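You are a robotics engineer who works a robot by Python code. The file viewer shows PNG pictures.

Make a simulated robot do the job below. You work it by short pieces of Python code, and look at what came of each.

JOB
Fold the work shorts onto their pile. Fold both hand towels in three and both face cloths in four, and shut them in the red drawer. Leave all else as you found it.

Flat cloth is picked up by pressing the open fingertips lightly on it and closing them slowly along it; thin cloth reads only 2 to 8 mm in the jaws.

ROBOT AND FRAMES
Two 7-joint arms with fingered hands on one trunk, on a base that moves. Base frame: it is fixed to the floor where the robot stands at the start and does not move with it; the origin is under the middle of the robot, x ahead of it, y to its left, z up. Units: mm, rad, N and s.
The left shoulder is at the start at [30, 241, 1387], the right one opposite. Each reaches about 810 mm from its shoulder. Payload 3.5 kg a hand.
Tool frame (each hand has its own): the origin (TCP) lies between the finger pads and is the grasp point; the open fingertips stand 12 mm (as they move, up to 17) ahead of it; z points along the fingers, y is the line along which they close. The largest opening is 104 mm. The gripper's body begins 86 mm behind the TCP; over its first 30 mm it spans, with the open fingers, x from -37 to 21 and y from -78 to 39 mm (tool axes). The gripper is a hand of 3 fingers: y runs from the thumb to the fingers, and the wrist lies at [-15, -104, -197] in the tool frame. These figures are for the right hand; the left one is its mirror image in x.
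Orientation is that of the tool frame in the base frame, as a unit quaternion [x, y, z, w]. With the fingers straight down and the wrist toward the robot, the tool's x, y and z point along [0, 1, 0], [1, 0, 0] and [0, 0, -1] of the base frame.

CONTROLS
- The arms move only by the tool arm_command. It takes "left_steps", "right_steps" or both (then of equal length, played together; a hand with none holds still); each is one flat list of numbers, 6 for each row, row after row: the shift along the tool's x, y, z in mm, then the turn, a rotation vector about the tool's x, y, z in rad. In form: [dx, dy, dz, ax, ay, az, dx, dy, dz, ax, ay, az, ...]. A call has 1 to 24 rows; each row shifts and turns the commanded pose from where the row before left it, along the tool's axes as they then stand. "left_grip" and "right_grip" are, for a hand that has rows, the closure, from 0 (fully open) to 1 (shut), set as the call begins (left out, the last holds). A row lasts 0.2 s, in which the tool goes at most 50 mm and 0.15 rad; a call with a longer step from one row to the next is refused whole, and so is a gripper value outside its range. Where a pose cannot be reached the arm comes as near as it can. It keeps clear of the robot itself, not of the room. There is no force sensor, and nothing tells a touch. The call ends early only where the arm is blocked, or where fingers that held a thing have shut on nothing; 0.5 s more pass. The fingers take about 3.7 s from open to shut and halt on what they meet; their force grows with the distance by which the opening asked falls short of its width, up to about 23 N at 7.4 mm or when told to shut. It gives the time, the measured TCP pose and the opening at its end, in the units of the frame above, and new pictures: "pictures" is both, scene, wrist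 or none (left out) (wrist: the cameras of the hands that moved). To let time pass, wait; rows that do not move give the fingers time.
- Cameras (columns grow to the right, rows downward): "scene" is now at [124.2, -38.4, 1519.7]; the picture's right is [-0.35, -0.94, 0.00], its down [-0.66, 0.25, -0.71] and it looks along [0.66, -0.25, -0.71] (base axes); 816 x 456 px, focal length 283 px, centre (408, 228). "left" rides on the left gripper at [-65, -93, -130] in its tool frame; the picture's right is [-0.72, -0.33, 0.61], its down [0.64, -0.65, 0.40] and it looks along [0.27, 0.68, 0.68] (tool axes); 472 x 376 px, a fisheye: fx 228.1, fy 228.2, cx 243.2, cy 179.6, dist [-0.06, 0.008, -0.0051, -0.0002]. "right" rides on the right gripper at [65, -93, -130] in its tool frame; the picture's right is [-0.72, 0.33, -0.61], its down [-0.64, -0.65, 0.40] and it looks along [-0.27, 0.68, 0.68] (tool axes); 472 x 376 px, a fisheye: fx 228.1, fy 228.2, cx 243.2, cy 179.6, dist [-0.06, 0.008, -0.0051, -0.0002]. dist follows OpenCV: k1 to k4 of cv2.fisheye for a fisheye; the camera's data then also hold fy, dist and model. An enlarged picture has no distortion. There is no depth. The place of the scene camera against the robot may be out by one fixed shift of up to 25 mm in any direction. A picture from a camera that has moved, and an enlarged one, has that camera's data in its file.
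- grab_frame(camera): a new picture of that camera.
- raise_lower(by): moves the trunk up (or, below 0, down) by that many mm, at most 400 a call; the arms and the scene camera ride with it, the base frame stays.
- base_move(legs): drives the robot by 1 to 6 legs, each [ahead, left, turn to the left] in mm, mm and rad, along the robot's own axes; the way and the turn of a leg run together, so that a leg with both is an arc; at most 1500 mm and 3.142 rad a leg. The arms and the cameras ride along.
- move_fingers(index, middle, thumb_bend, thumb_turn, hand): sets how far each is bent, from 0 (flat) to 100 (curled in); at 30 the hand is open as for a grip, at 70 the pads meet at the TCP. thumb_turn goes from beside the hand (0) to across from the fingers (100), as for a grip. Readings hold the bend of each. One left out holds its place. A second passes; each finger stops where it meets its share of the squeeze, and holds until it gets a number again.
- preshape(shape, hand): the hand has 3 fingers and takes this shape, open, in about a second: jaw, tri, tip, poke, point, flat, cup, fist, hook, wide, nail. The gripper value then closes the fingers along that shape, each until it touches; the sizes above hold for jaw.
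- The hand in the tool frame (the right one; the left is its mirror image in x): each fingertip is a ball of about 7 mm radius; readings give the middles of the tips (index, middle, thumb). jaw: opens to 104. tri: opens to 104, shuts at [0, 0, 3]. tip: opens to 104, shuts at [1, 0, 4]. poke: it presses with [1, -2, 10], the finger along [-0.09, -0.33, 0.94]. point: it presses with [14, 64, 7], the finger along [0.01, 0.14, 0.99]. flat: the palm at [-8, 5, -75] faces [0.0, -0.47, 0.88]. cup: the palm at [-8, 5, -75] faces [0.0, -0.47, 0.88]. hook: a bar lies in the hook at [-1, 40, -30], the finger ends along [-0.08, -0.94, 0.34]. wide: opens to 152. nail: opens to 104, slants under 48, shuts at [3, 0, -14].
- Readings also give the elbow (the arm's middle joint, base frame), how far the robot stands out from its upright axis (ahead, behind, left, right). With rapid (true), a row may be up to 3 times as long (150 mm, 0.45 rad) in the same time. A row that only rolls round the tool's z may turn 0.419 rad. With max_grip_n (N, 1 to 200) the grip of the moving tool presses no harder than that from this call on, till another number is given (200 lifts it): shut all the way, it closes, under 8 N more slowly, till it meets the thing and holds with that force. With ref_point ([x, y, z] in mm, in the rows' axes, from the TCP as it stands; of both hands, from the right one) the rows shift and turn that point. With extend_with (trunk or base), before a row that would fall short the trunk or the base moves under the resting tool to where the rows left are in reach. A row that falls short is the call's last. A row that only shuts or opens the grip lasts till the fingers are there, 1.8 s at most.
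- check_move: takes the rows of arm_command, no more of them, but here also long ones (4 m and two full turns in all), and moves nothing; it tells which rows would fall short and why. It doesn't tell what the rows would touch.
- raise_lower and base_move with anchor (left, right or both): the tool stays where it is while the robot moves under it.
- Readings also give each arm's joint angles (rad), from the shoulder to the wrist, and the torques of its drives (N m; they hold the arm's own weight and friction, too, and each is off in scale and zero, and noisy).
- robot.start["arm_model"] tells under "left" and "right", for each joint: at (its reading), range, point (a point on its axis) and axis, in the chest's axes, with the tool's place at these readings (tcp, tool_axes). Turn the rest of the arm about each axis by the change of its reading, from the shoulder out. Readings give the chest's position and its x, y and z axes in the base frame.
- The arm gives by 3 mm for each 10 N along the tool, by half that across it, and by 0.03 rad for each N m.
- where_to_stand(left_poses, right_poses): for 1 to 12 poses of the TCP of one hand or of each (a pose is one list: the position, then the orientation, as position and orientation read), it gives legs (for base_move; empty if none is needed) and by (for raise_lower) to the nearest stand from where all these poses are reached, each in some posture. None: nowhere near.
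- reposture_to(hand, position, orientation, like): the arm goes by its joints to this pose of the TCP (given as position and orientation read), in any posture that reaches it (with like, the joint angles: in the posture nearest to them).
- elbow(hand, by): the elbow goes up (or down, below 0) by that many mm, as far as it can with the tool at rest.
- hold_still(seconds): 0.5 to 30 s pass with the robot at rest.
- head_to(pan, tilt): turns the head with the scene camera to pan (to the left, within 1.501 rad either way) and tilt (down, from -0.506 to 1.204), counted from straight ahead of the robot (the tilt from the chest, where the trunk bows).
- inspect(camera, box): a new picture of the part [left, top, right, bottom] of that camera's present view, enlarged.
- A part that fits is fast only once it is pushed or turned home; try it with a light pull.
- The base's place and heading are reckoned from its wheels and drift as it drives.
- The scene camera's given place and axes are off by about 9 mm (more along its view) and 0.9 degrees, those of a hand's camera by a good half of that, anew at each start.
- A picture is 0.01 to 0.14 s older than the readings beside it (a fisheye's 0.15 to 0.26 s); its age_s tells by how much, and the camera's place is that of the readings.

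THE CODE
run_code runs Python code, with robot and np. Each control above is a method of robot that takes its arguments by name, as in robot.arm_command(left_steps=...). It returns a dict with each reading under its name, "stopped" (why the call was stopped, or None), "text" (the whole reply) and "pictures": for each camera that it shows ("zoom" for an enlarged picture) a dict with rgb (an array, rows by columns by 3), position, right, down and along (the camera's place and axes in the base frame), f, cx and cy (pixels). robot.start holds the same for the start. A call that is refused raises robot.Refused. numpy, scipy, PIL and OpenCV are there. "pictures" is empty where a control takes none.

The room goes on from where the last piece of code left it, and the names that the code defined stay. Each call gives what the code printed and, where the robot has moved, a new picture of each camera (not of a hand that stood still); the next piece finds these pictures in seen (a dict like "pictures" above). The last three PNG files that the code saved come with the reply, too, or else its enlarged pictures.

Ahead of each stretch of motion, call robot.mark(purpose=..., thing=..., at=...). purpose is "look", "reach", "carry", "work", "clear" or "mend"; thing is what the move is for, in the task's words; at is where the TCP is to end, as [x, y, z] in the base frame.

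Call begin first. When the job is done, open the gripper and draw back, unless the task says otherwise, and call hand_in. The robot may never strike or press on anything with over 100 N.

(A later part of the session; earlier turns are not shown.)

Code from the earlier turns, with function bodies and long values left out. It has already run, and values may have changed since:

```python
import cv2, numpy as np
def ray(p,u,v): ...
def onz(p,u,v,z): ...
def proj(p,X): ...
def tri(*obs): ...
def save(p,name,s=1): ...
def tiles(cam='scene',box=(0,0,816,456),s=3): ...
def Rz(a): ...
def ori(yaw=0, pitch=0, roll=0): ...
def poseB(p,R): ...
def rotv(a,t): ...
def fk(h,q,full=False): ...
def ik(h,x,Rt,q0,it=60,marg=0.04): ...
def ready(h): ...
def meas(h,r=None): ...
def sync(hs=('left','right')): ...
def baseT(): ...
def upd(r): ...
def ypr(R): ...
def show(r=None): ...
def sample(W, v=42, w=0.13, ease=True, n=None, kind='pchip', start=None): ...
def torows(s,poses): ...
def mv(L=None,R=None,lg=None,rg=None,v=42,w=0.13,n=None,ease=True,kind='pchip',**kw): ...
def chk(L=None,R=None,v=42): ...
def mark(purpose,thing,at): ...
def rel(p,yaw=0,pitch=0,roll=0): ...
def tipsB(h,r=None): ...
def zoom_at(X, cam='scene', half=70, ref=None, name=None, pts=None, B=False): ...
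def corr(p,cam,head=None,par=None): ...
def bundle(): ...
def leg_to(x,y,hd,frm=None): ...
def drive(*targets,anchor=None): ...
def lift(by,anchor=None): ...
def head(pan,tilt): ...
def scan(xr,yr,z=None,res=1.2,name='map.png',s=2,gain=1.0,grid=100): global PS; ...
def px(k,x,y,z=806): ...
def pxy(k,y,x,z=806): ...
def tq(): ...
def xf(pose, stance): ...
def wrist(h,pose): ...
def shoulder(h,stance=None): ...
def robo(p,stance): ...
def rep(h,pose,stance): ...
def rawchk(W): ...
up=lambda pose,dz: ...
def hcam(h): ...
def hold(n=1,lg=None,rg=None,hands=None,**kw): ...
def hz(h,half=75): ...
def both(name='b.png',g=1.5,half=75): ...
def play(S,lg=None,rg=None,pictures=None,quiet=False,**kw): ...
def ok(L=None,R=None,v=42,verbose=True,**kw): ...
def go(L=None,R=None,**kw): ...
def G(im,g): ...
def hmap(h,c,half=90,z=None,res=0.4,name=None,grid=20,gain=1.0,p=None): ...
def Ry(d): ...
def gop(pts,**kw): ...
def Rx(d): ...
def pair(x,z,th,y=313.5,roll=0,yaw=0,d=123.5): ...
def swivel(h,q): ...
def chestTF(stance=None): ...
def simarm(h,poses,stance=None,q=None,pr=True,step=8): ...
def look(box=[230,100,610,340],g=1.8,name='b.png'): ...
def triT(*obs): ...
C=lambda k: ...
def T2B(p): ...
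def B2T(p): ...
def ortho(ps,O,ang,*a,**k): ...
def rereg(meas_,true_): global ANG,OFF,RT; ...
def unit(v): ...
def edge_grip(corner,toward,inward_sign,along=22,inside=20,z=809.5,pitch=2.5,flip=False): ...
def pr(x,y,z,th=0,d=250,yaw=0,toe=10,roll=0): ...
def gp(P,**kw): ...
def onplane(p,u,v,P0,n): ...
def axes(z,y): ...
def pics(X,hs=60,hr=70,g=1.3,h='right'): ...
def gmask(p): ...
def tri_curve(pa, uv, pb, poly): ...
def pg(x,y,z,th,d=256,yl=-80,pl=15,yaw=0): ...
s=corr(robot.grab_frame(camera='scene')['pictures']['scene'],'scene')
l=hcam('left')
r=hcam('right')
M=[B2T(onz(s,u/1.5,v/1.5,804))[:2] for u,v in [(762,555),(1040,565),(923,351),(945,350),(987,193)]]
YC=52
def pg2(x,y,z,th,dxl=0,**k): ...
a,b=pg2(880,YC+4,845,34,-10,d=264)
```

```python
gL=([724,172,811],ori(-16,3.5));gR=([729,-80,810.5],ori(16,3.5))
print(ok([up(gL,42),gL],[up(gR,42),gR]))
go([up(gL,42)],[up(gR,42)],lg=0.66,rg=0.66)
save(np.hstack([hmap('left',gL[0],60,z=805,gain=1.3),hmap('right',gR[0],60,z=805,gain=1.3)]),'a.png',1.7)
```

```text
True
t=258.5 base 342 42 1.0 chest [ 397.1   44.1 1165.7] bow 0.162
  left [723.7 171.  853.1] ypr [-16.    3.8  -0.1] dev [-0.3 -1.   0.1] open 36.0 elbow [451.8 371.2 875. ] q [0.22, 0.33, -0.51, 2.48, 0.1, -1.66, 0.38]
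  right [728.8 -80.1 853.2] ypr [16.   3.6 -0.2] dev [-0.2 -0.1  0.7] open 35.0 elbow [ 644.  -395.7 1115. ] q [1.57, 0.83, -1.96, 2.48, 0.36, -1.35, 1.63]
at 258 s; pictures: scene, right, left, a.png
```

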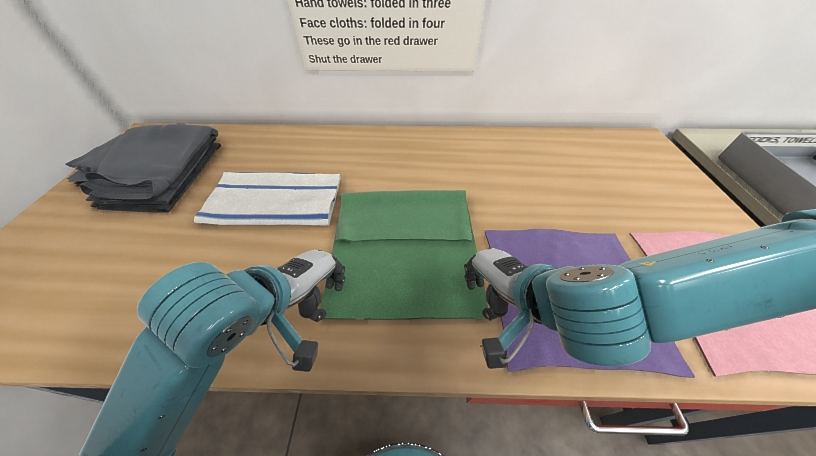

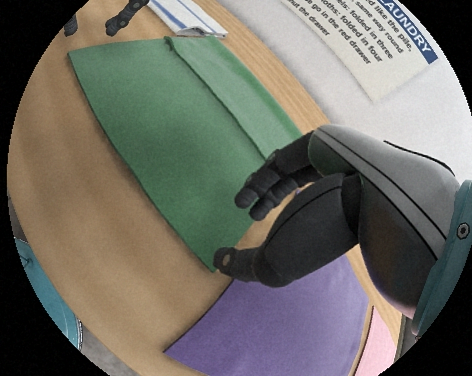

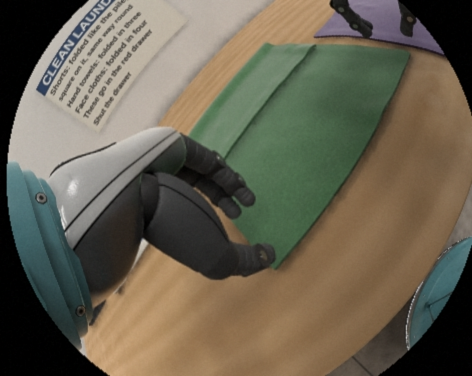

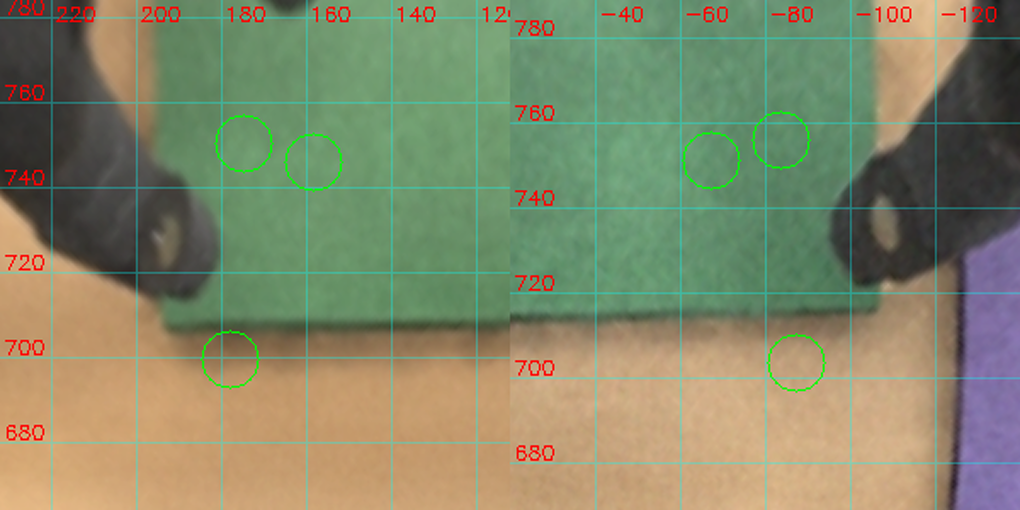

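```python
gL=([722,172,811.5],ori(-16,3.5));gR=([730,-83,811],ori(16,3.5))
mv([up(gL,10),gL],[up(gR,10),gR],v=14,quiet=True)
hold(6,lg=1,rg=1,quiet=True)
mark('work','hand towel',[975,-80,838])
gp([pr(745,45,862,2,255,1.5,15),pr(845,46,935,0,255,1.5,13),pr(910,48,905,-6,255,1.8,12)],v=22)
save(np.hstack([hmap('left',(950,130),130,z=815,res=0.5,gain=1.3),hmap('right',(950,-30),130,z=815,res=0.5,gain=1.3)]),'a.png',1.2)
```

```text
t=266.0 base 342 42 1.0 chest [ 396.6   44.2 1167. ] bow 0.161
  left [906.2 174.4 905.1] ypr [-10.2  -6.   -1.4] dev [ 0.2 -1.1  0.1] open 0.0 elbow [631.1 338.6 961. ] q [0.9, 0.21, -0.5, 1.7, 0.4, -1.72, 0.39]
  right [913.5 -79.2 904.6] ypr [13.8 -5.9  1.4] dev [-0.5  0.2 -0.4] open 0.0 elbow [ 684.4 -345.4 1169. ] q [1.78, 0.63, -1.81, 1.7, 1.13, -1.01, 1.02]
at 266 s; pictures: scene, right, left, a.png
```

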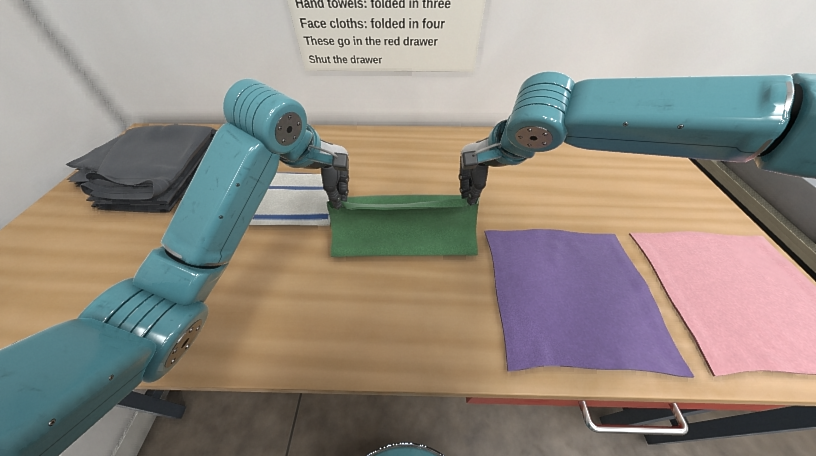

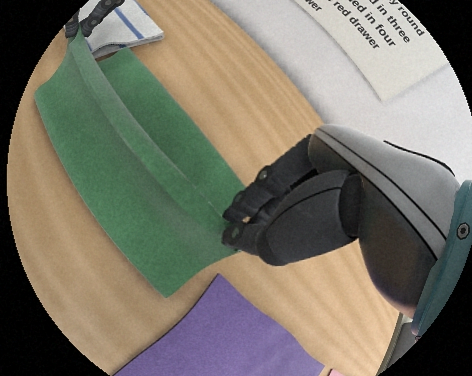

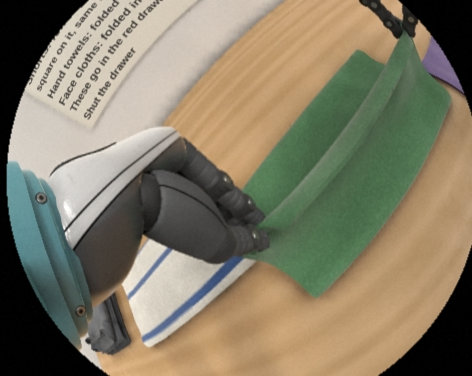

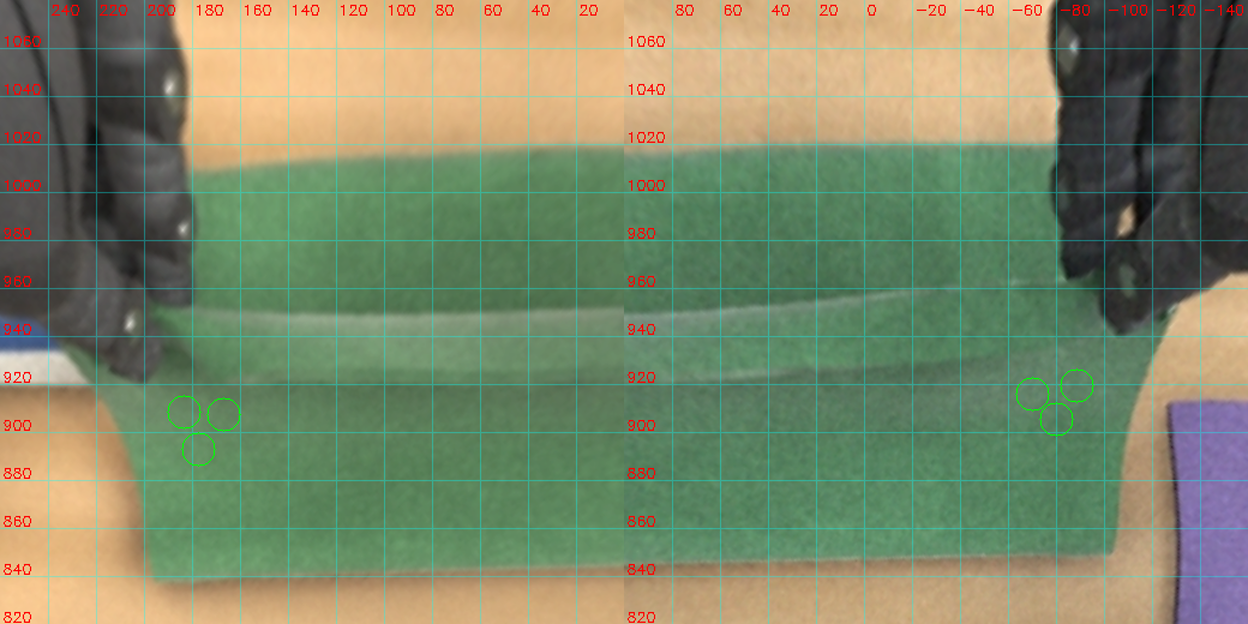

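```python
YC=50
gp([pr(948,YC,870,-10,255,2,12),pr(977,YC,838,-12,255,2,12)],v=18,quiet=True)
mark('clear','hand towel',[1020,-100,900])
hold(3,lg=0.75,rg=0.75,quiet=True)
gp([pr(1010,YC,837,-4,255,2,12),pr(1032,YC,842,4,257,2,12),pr(1020,YC-5,890,8,290,2,12),pr(900,YC-30,940,8,400,0,14)],v=24)
scan((650,1150),(-200,300),res=0.6,grid=50,gain=1.3,z=815);
z=zoom_at([930,50,815],half=100);save(G(z['rgb'],1.3),'a.png',1.3)
```

```text
t=272.3 base 342 42 1.0 chest [ 396.9   44.2 1166.3] bow 0.161
  left [899.6 219.8 939.7] ypr [-14.    7.6   1.8] dev [-0.4 -0.2 -0.3] open 26.1 elbow [602.4 414.4 966. ] q [0.84, 0.48, -0.53, 1.98, 0.49, -1.55, 0.43]
  right [ 900.3 -180.3  940.2] ypr [14.1  7.9 -2. ] dev [ 0.3 -0.3  0.2] open 27.1 elbow [ 605.9 -435.4 1175. ] q [1.84, 1.02, -1.85, 2.02, 0.84, -0.91, 1.06]
at 272 s; pictures: scene, right, left, map.png, a.png
```

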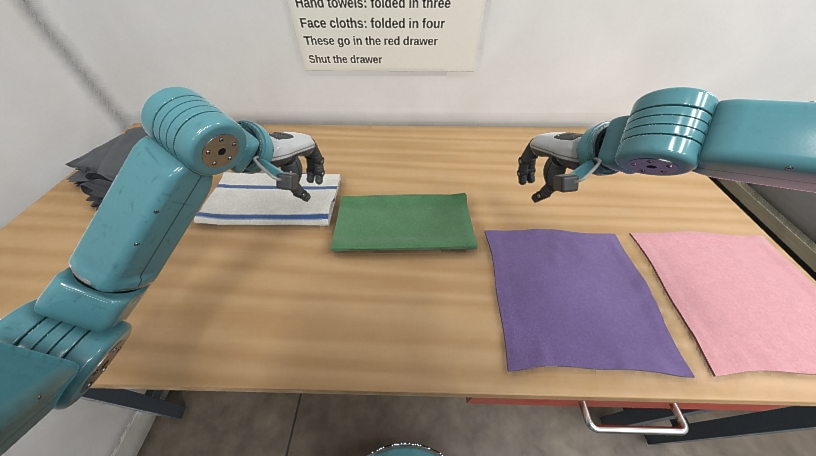

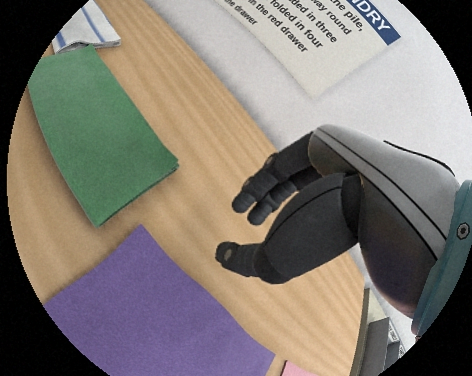

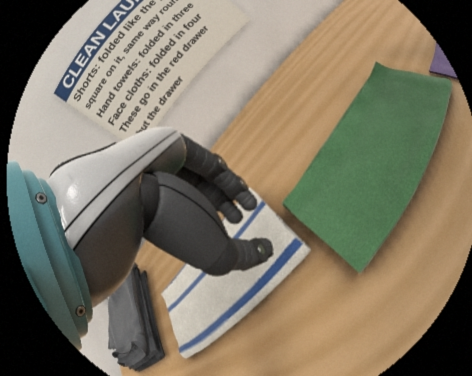

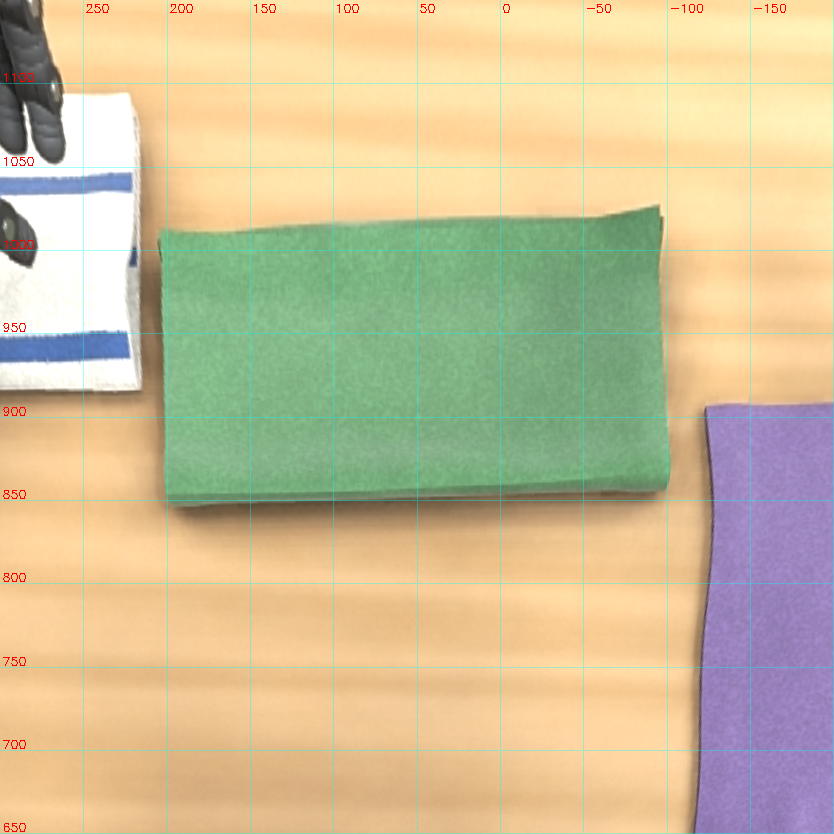

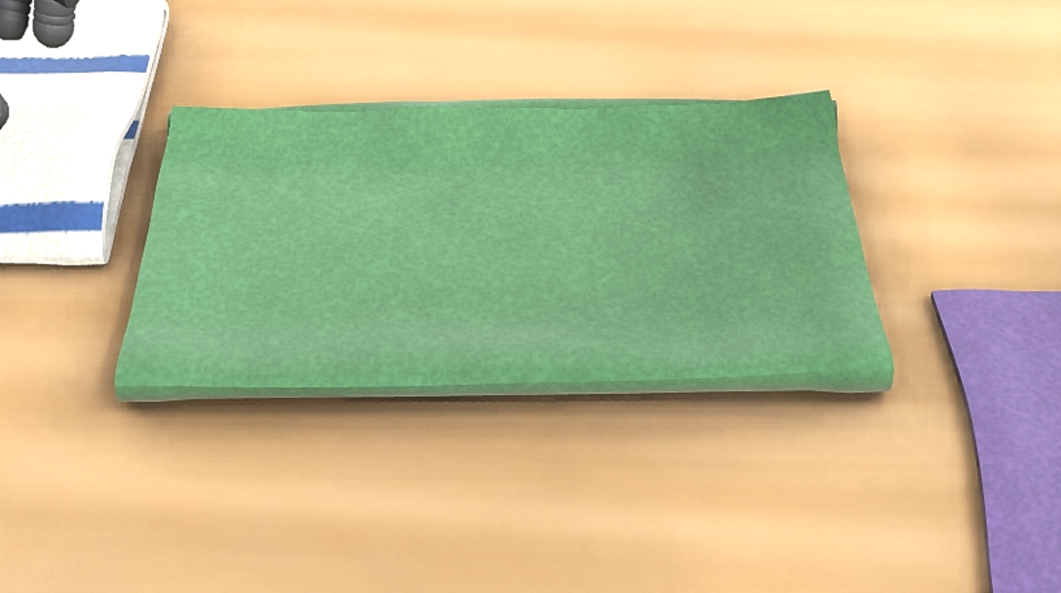

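```python
SP=(275,-268,0)
a,b=pr(880,-268,900,0,244,0,10)
mark('reach','face cloth',b[0])
go([xf(a,SP)],[xf(b,SP)],lg=0.64,rg=0.64,quiet=True)
drive(SP)
save(np.hstack([hmap('left',(880,-150),70,z=804),hmap('right',(880,-385),70,z=804)]),'a.png',1.6)
scan((570,1000),(-480,-50),res=0.5,grid=50,z=804);
```

```text
t=276.3 base 269 -269 0.1 chest [ 329.1 -268.2 1165.8] bow 0.162
  left [ 878.9 -146.8  899.3] ypr [-10.2   0.    0.3] dev [0. 0. 0.] open 36.3 elbow [578.1  39.4 976. ] q [0.97, 0.28, -0.63, 1.61, 0.41, -1.53, 0.47]
  right [ 879.  -390.8  899.9] ypr [ 9.9 -0.2 -0. ] dev [0. 0. 0.] open 37.6 elbow [ 620.2 -643.7 1163. ] q [1.76, 0.56, -1.82, 1.61, 0.99, -0.98, 1.13]
at 276 s; pictures: scene, right, left, a.png, map.png
```

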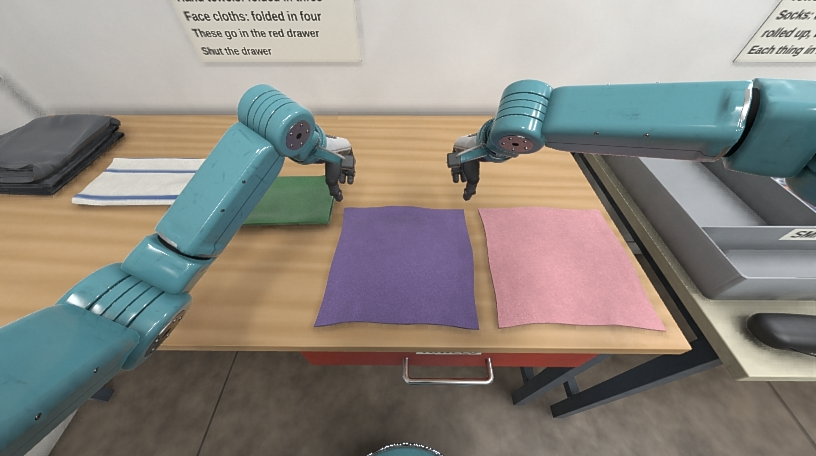

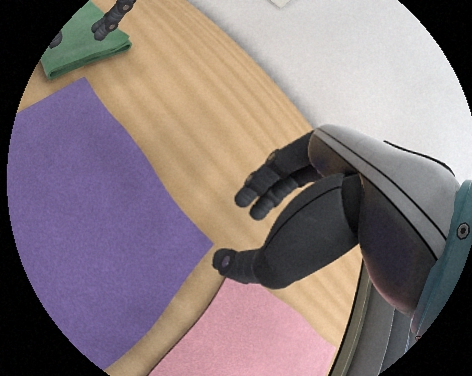

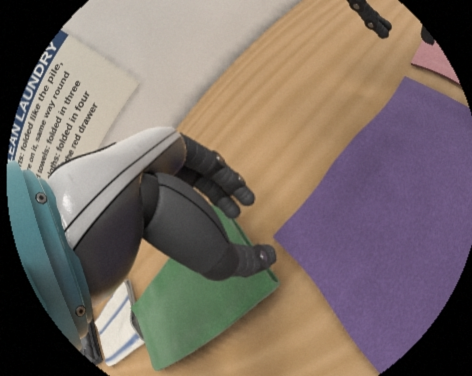

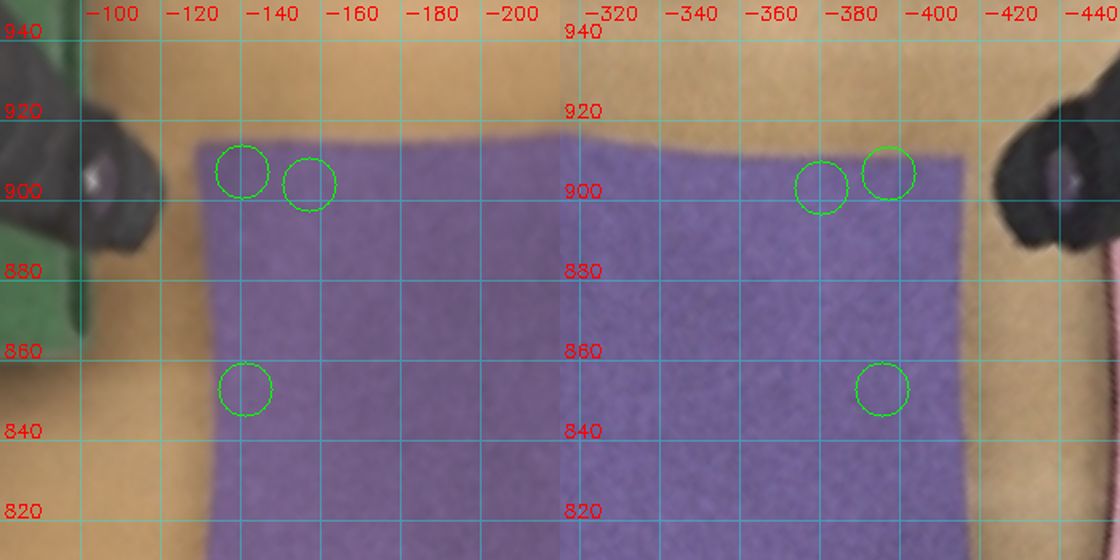

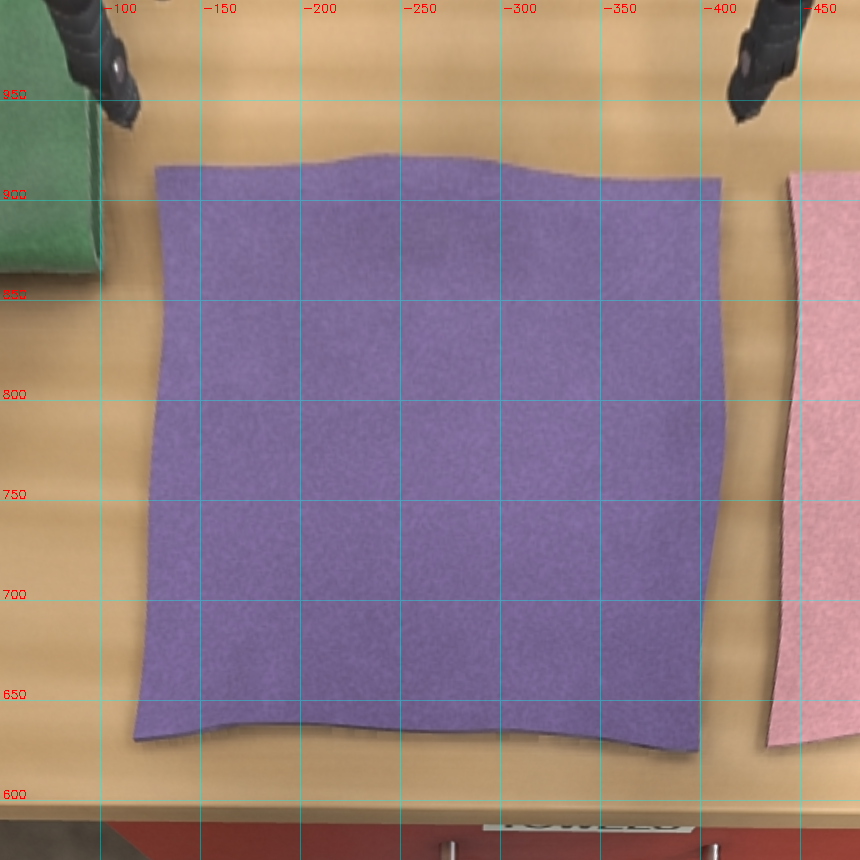

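```python
import inspect as _i
show()
```

```text
t=276.3 base 269 -269 0.1 chest [ 329.1 -268.2 1165.8] bow 0.162
  left [ 878.9 -146.8  899.3] ypr [-10.2   0.    0.3] dev [0. 0. 0.] open 36.3 elbow [578.1  39.4 976. ] q [0.97, 0.28, -0.63, 1.61, 0.41, -1.53, 0.47]
  right [ 879.  -390.8  899.9] ypr [ 9.9 -0.2 -0. ] dev [0. 0. 0.] open 37.6 elbow [ 620.2 -643.7 1163. ] q [1.76, 0.56, -1.82, 1.61, 0.99, -0.98, 1.13]
at 276 s; pictures: none, as the robot has not moved
```

```python
scan((560,1150),(-780,260),res=1.0,name='map.png')
a=hmap('left',(905,-147),90,gain=1.3);b=hmap('right',(905,-391),90,gain=1.3)
save(np.hstack([a,b]),'h.png')
print([B2T(t).round() for t in tipsB('left')],[B2T(t).round() for t in tipsB('right')])
```

```text
[array([ 904., -157.,  895.]), array([ 907., -140.,  895.]), array([ 852., -141.,  896.])] [array([ 903., -380.,  896.]), array([ 907., -397.,  896.]), array([ 852., -395.,  897.])]
at 276 s; pictures: map.png, h.png
```

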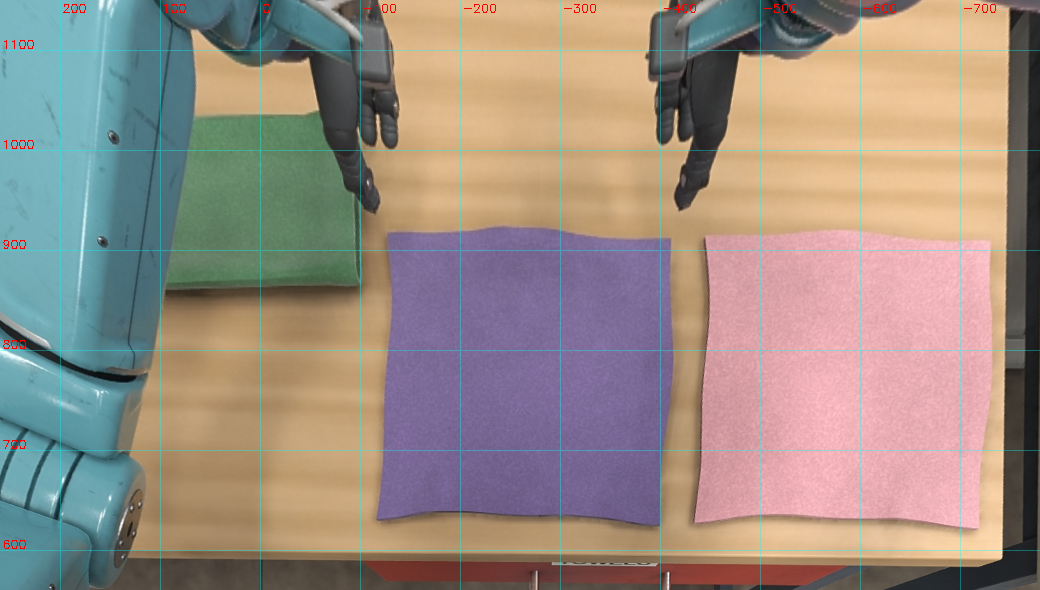

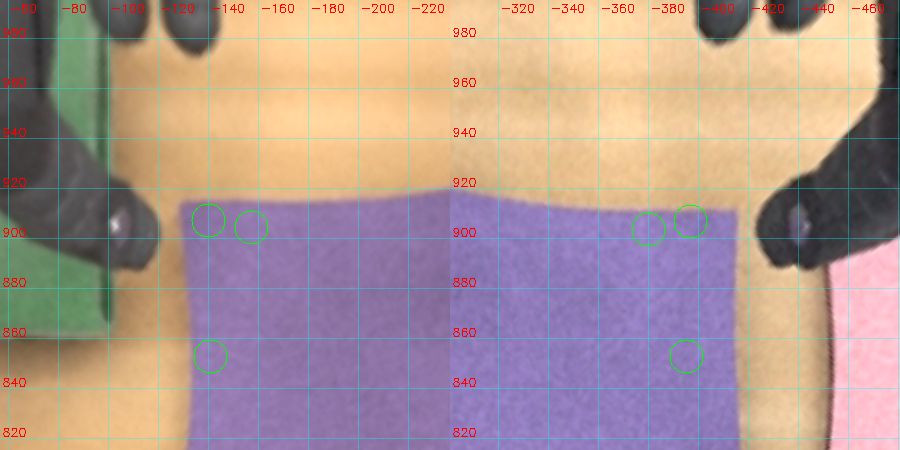

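```python
gl=(np.array([898,-148,811.]),Ry(-2)@ori(-10));gr=(np.array([895,-392,811.]),Ry(-2)@ori(10))
print(gl[1]@[0,0,1], ori(0,-2)@[0,0,1])
P=[pr(880,-269,860,0,244,-0.6),pr(800,-266,935,8,244,-0.6),pr(720,-262,915,22,244,-0.8),pr(660,-259,860,34,244,-1),pr(642,-258,832,38,244,-1),pr(600,-258,850,38,244,-1)]
print(ok([gl]+[p[0] for p in P],[gr]+[p[1] for p in P]))
for h,k in(('left',0),('right',1)):
    print(simarm(h,[(gl,gr)[k]]+[p[k] for p in P],(269,-269,0)))
```

```text
[-0.  0. -1.] [-0.  0. -1.]
13 rows: left hand would fall short: row 9, 10, 12, 13 (row 9: joint 4 at its end (1 is at the shoulder); short by 3.0 mm and 0.0 rad; the last pose is in reach with the trunk moved by 50.0 mm; with extend_with the robot looks for a place from which the rows are in reach)
right hand would fall short: row 12, 13 (row 12: the arm would meet the robot's body; short by 18.0 mm and 0.017 rad; the last pose is in reach with the trunk moved by 50.0 mm; with extend_with the robot looks for a place from which the rows are in reach)

False
l [ 898. -148.  811.] err 0 elbow [568.  25. 960.] wrist [ 804. -115. 1012.] sw 37 [0.91, 0.23, -0.66, 1.36, 0.37, -1.28, 0.42]
l [ 881. -147.  860.] err 0 elbow [566.  39. 962.] wrist [ 781. -113. 1057.] sw 38 [0.91, 0.28, -0.64, 1.56, 0.38, -1.42, 0.46]
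l [ 801. -144.  935.] err 0 elbow [541.  71. 950.] wrist [ 675. -110. 1116.] sw 39 [0.81, 0.39, -0.62, 2.1, 0.32, -1.68, 0.6]
l [ 722. -140.  915.] err 0 elbow [455. 113. 916.] wrist [ 555. -105. 1060.] sw 43 [0.49, 0.55, -0.75, 2.48, -0.07, -1.54, 0.73]
l [ 662. -137.  860.] err 0 elbow [342. 142. 912.] wrist [ 469. -101.  968.] sw 39 [0.06, 0.67, -0.88, 2.49, -0.7, -1.16, 0.96]
l [ 644. -136.  832.] err 0 elbow [311. 147. 918.] wrist [ 444. -100.  926.] sw 37 [-0.06, 0.69, -0.91, 2.4, -0.97, -1.04, 1.14]
l [ 602. -136.  850.] err 0 elbow [284. 154. 929.] wrist [402. -99. 944.] sw 28 [-0.18, 0.72, -0.97, 2.51, -1.09, -1.09, 1.13]
[-0.2  0.7 -1.   2.5 -1.1 -1.1  1.1]
r [ 895. -392.  811.] err 0 elbow [ 627. -618. 1115.] wrist [ 801. -425. 1012.] sw 104 [1.59, 0.46, -1.87, 1.38, 0.94, -0.82, 1.09]
r [ 879. -391.  860.] err 0 elbow [ 621. -639. 1141.] wrist [ 778. -423. 1057.] sw 103 [1.68, 0.53, -1.85, 1.57, 0.9, -0.93, 1.18]
r [ 799. -388.  935.] err 0 elbow [ 596. -683. 1173.] wrist [ 672. -420. 1116.] sw 101 [1.8, 0.71, -1.81, 2.1, 0.71, -1.21, 1.46]
r [ 718. -384.  915.] err 0 elbow [ 595. -682. 1130.] wrist [ 551. -415. 1060.] sw 101 [1.65, 0.7, -1.96, 2.47, 0.17, -1.59, 1.76]
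r [ 658. -381.  860.] err 0 elbow [ 595. -644. 1050.] wrist [ 464. -411.  967.] sw 101 [1.37, 0.53, -2.25, 2.47, -0.42, -1.94, 1.86]
r [ 640. -380.  832.] err 0 elbow [ 585. -630. 1017.] wrist [ 439. -410.  926.] sw 99 [1.25, 0.48, -2.33, 2.37, -0.61, -2.01, 1.88]
r [ 598. -380.  850.] err 0 elbow [ 532. -654.  969.] wrist [ 397. -410.  944.] sw 76 [0.98, 0.58, -2.18, 2.47, -0.87, -2.01, 1.59]
[ 1.   0.6 -2.2  2.5 -0.9 -2.   1.6]
at 276 s; pictures: scene
```

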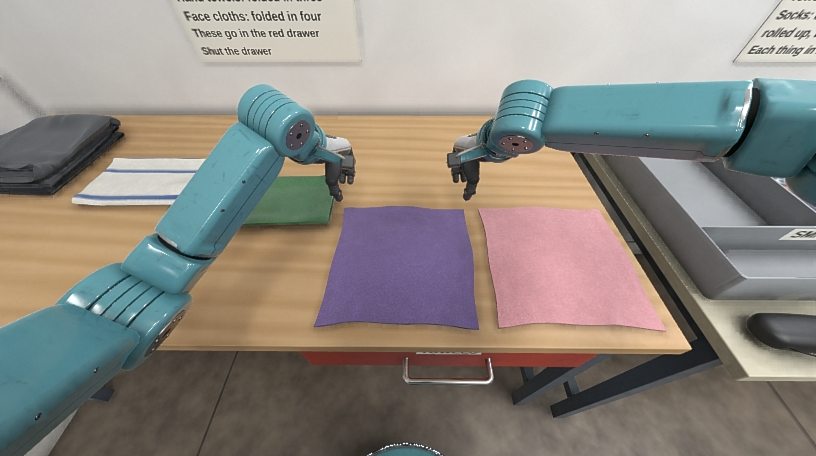

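```python
for h,k in(('left',0),('right',1)):
    print(simarm(h,[(gl,gr)[k]]+[p[k] for p in P],(205,-269,0)))
```

```text
l [ 898. -148.  811.] err 0 elbow [ 543.  -15. 1005.] wrist [ 805. -115. 1012.] sw 36 [1.11, 0.1, -0.65, 0.89, 0.42, -1.09, 0.28]
l [ 881. -147.  860.] err 0 elbow [536.   8. 998.] wrist [ 781. -113. 1057.] sw 37 [1.08, 0.18, -0.64, 1.18, 0.42, -1.26, 0.34]
l [ 801. -144.  935.] err 0 elbow [503.  55. 970.] wrist [ 675. -110. 1116.] sw 39 [0.93, 0.34, -0.62, 1.82, 0.35, -1.54, 0.51]
l [ 722. -140.  915.] err 0 elbow [421.  98. 923.] wrist [ 555. -105. 1060.] sw 42 [0.6, 0.49, -0.68, 2.26, 0.03, -1.43, 0.67]
l [ 662. -137.  860.] err 0 elbow [317. 125. 903.] wrist [ 469. -101.  968.] sw 41 [0.21, 0.6, -0.78, 2.35, -0.5, -1.1, 0.88]
l [ 644. -136.  832.] err 0 elbow [282. 127. 902.] wrist [ 444. -100.  926.] sw 39 [0.07, 0.61, -0.8, 2.28, -0.75, -0.96, 1.03]
l [ 602. -136.  850.] err 0 elbow [254. 135. 909.] wrist [402. -99. 944.] sw 36 [-0.03, 0.64, -0.83, 2.42, -0.84, -1.02, 1.01]
[-0.   0.6 -0.8  2.4 -0.8 -1.   1. ]
r [ 895. -392.  811.] err 0 elbow [ 576. -564. 1103.] wrist [ 802. -425. 1012.] sw 103 [1.55, 0.27, -1.82, 0.92, 1.2, -0.72, 0.73]
r [ 879. -391.  860.] err 0 elbow [ 573. -597. 1135.] wrist [ 778. -423. 1057.] sw 103 [1.66, 0.39, -1.83, 1.19, 1.09, -0.81, 0.92]
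r [ 799. -388.  935.] err 0 elbow [ 545. -662. 1176.] wrist [ 672. -420. 1116.] sw 103 [1.81, 0.62, -1.82, 1.83, 0.8, -1.06, 1.32]
r [ 718. -384.  915.] err 0 elbow [ 531. -683. 1139.] wrist [ 551. -415. 1060.] sw 102 [1.68, 0.7, -1.91, 2.26, 0.24, -1.37, 1.68]
r [ 658. -381.  860.] err 0 elbow [ 527. -664. 1069.] wrist [ 464. -411.  967.] sw 102 [1.42, 0.62, -2.12, 2.33, -0.32, -1.68, 1.83]
r [ 640. -380.  832.] err 0 elbow [ 522. -651. 1040.] wrist [ 439. -410.  926.] sw 102 [1.32, 0.57, -2.2, 2.26, -0.5, -1.76, 1.88]
r [ 598. -380.  850.] err 0 elbow [ 519. -647. 1029.] wrist [ 397. -410.  944.] sw 98 [1.28, 0.55, -2.24, 2.4, -0.57, -1.92, 1.82]
[ 1.3  0.5 -2.2  2.4 -0.6 -1.9  1.8]
at 276 s; pictures: none, as the robot has not moved
```

```python
mark('reach','purple face cloth',gl[0])
go([(np.array([896,-148,850.]),gl[1]),gl],[(np.array([893,-392,850.]),gr[1]),gr],v=30)
mark('work','purple face cloth',(800,-144,930))
hold(7,lg=1,rg=1)
a=hmap('left',(900,-147),90,gain=1.3);b=hmap('right',(900,-391),90,gain=1.3)
save(np.hstack([a,b]),'h.png')
gp([pr(890,-270,835,0,244,-0.6),pr(860,-269,885,3,244,-0.6)],v=30)
both('b.png',1.3)
scan((560,1150),(-600,0),res=0.8,name='map.png')
```

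```text
t=277.8 base 269 -269 0.1 chest [ 328.5 -268.3 1165.8] bow 0.161
  left [ 898.2 -148.5  813.1] ypr [-10.2  -1.8  -0.6] dev [ 0.2 -0.5  2.1] open 36.6 elbow [567.2  23.3 960. ] q [0.91, 0.23, -0.66, 1.36, 0.37, -1.28, 0.41]
  right [ 895.1 -392.   812.2] ypr [10.  -1.9  0.4] dev [0.1 0.  1.2] open 37.6 elbow [ 627.4 -618.3 1115. ] q [1.59, 0.46, -1.86, 1.38, 0.93, -0.82, 1.09]
t=281.2 base 269 -269 0.1 chest [ 328.3 -268.3 1165.7] bow 0.161
  left [ 898.  -148.7  813.9] ypr [-10.2  -1.8  -0.6] dev [-0.  -0.7  2.9] open 0.0 elbow [568.1  23.7 960. ] q [0.91, 0.23, -0.66, 1.36, 0.37, -1.28, 0.41]
  right [ 894.9 -392.2  813.1] ypr [10.  -1.9  0.4] dev [-0.1 -0.2  2.1] open 0.0 elbow [ 627.4 -618.3 1115. ] q [1.6, 0.46, -1.86, 1.38, 0.93, -0.82, 1.09]
t=282.5 base 269 -269 0.1 chest [ 329.3 -268.2 1165.4] bow 0.162
  left [ 861.2 -147.   884.8] ypr [-10.6   2.8   0.4] dev [-0.1  0.  -0.2] open 0.0 elbow [556.4  48.  956. ] q [0.87, 0.31, -0.63, 1.73, 0.35, -1.5, 0.49]
  right [ 858.4 -391.3  885.2] ypr [ 9.3  3.1 -0.4] dev [-0.3 -0.3  0.2] open 0.0 elbow [ 612.7 -657.4 1151. ] q [1.72, 0.61, -1.83, 1.75, 0.82, -1.01, 1.28]
at 283 s; pictures: scene, right, left, h.png, b.png, map.png
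```

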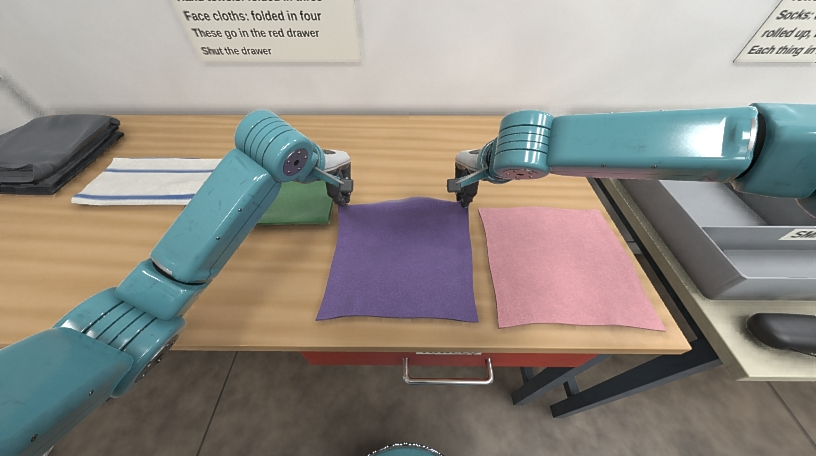

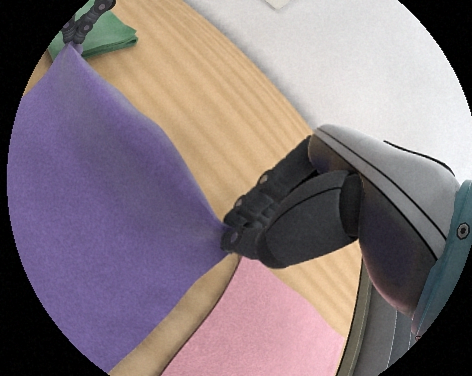

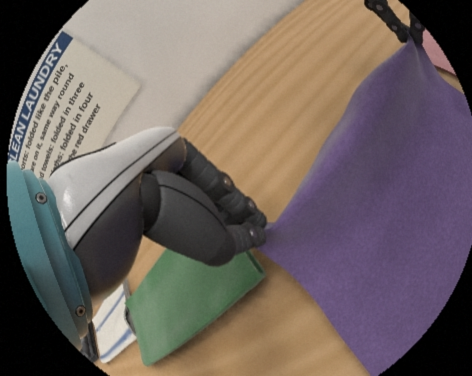

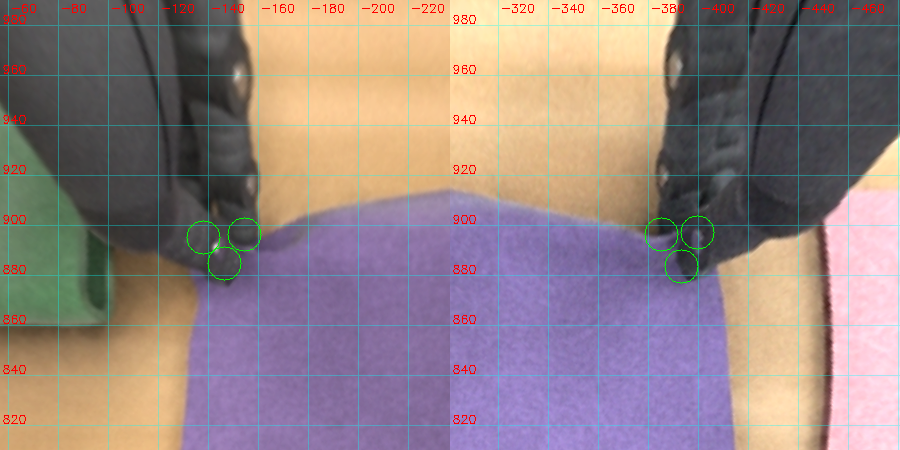

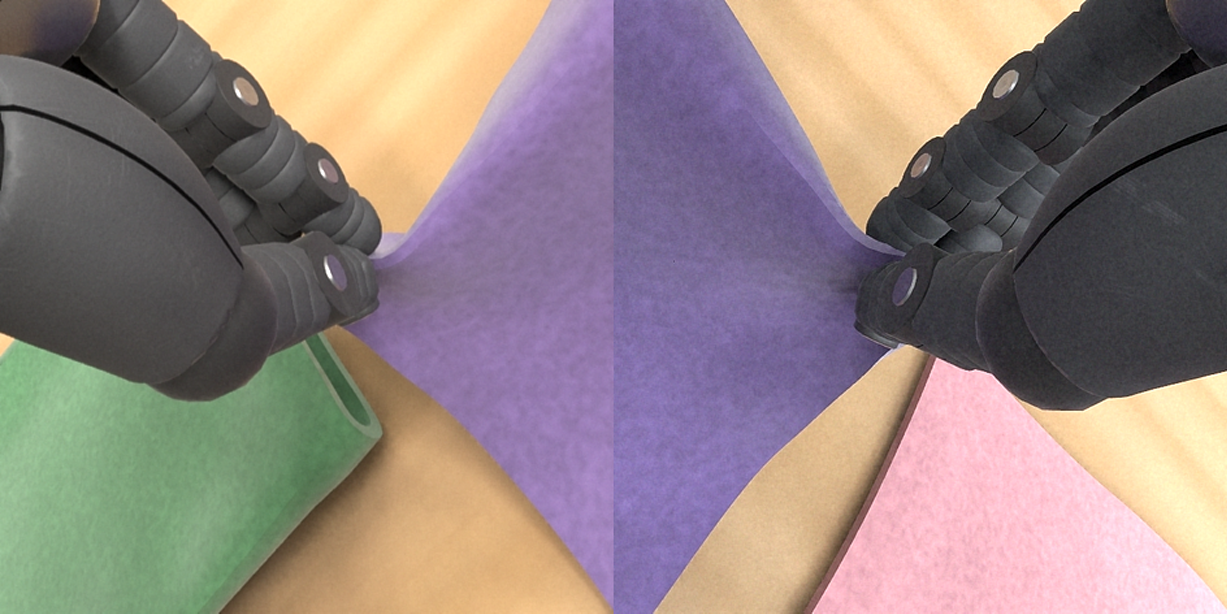

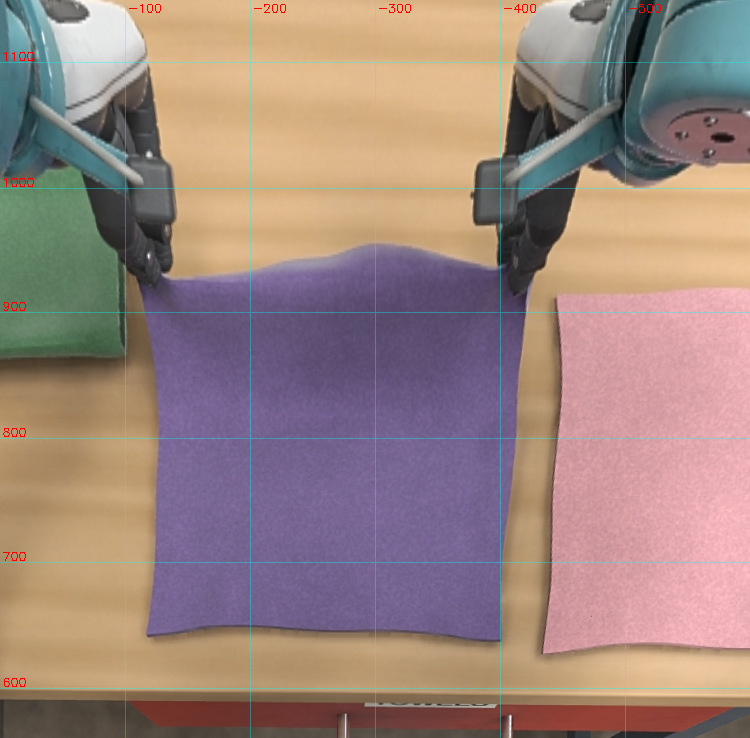

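```python
gp([pr(825,-267,915,8,248,-0.6),pr(780,-265,925,14,250,-0.6)],v=30)
mark('work','purple face cloth',(725,-140,925))
drive((215,-269,0))
both('b.png',1.3)
scan((560,1150),(-600,0),res=0.8,name='map.png')
a=hmap('left',(680,-147),110,gain=1.3);b=hmap('right',(680,-391),110,gain=1.3)
save(np.hstack([a,b]),'h.png')
```

```text
t=286.9 base 269 -269 0.1 chest [ 329.  -268.2 1166.1] bow 0.162
  left [ 780.9 -140.4  924.9] ypr [-10.7  13.9   2.1] dev [-0.4 -0.4 -0.1] open 0.0 elbow [508.7  87.3 933. ] q [0.69, 0.45, -0.64, 2.24, 0.2, -1.6, 0.64]
  right [ 778.2 -389.2  924.4] ypr [ 9.6 13.8 -2.5] dev [-0.4  0.8 -0.6] open 0.0 elbow [ 591.3 -690.5 1155. ] q [1.73, 0.74, -1.84, 2.24, 0.48, -1.31, 1.58]
t=288.3 base 217 -269 0.2 chest [ 273.7 -267.4 1166. ] bow 0.162
  left [ 725.8 -140.4  924.7] ypr [-10.8  13.8   2.1] dev [0. 0. 0.] open 0.0 elbow [453.9  87.2 933. ] q [0.69, 0.44, -0.64, 2.23, 0.2, -1.6, 0.64]
  right [ 723.4 -389.5  924.8] ypr [ 9.5 13.7 -2.6] dev [0. 0. 0.] open 0.0 elbow [ 535.2 -690.  1155. ] q [1.73, 0.74, -1.84, 2.24, 0.49, -1.3, 1.57]
at 289 s; pictures: scene, right, left, b.png, map.png, h.png
```

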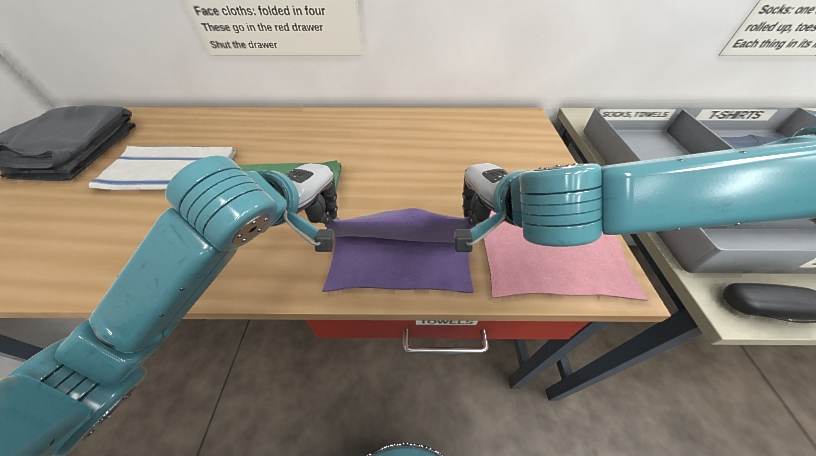

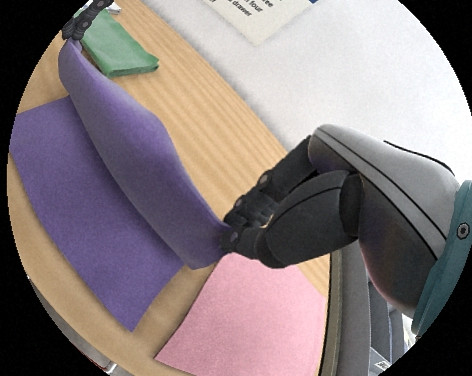

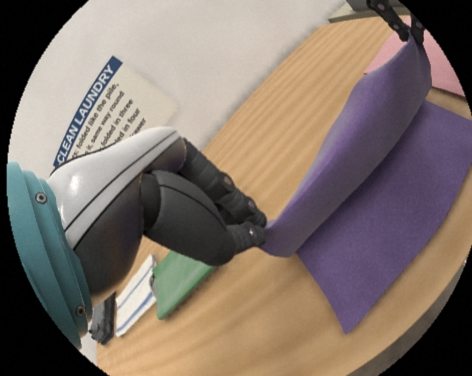

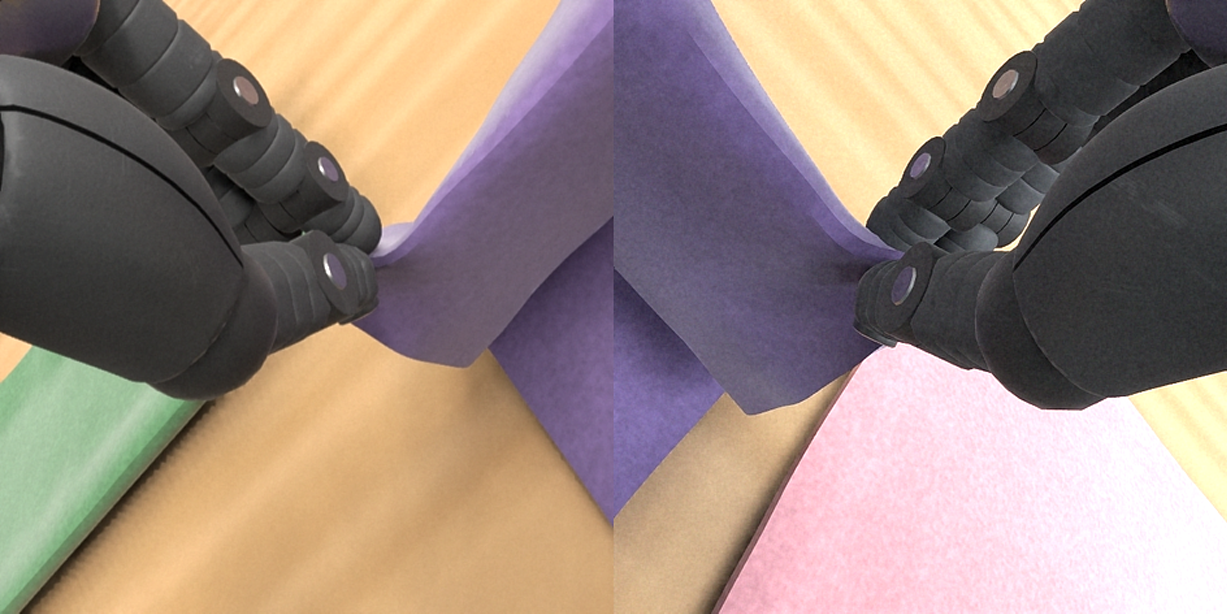

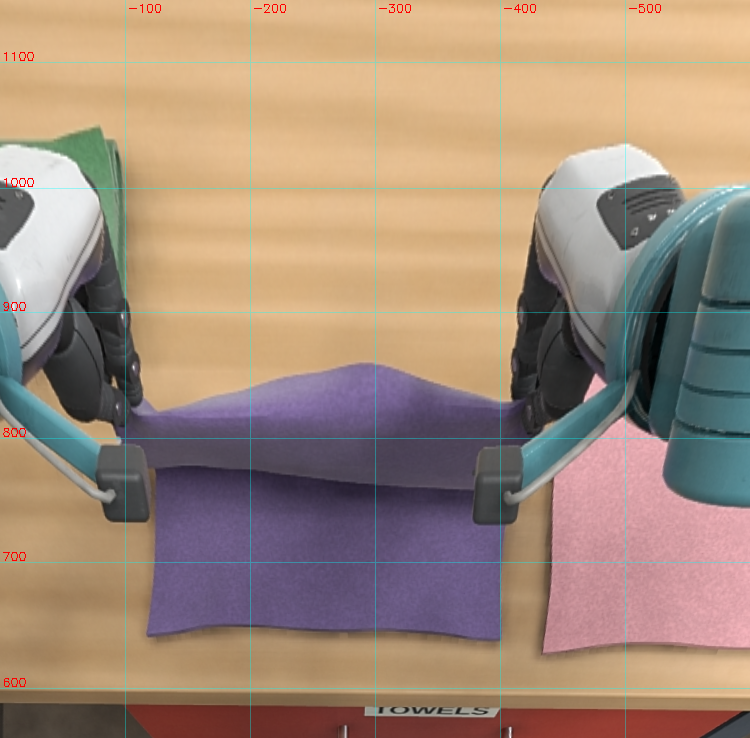

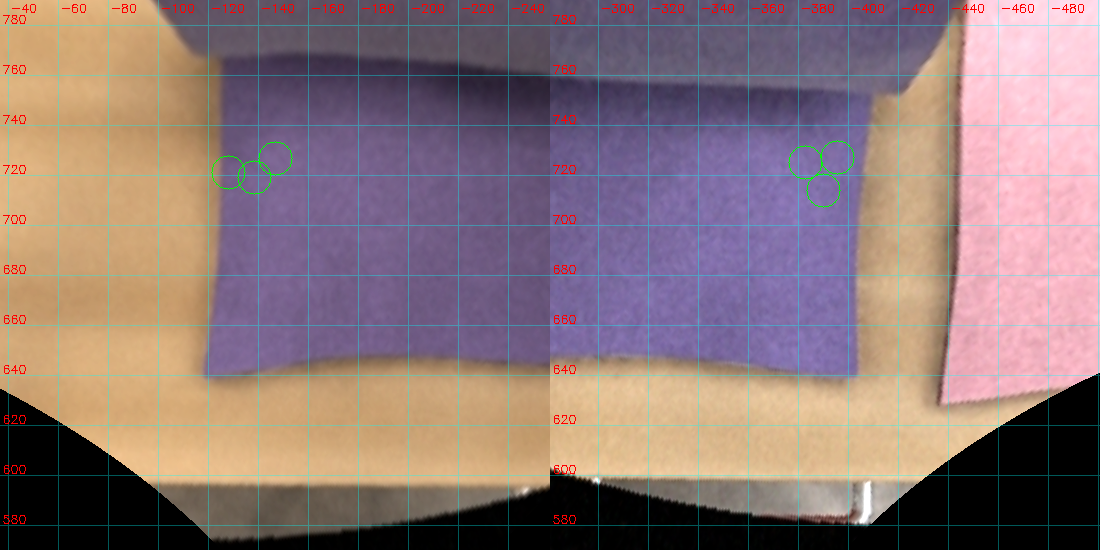

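```python
look((300,180,500,310),1.3,'s.png')
pl=robot.inspect(camera='left',box=[230,10,472,350])['pictures']['zoom'];pr_=robot.inspect(camera='right',box=[0,10,250,350])['pictures']['zoom']
save(G(pl['rgb'],1.4),'l.png');save(G(pr_['rgb'],1.4),'r.png')
```

```text
at 292 s; pictures: s.png, l.png, r.png
```

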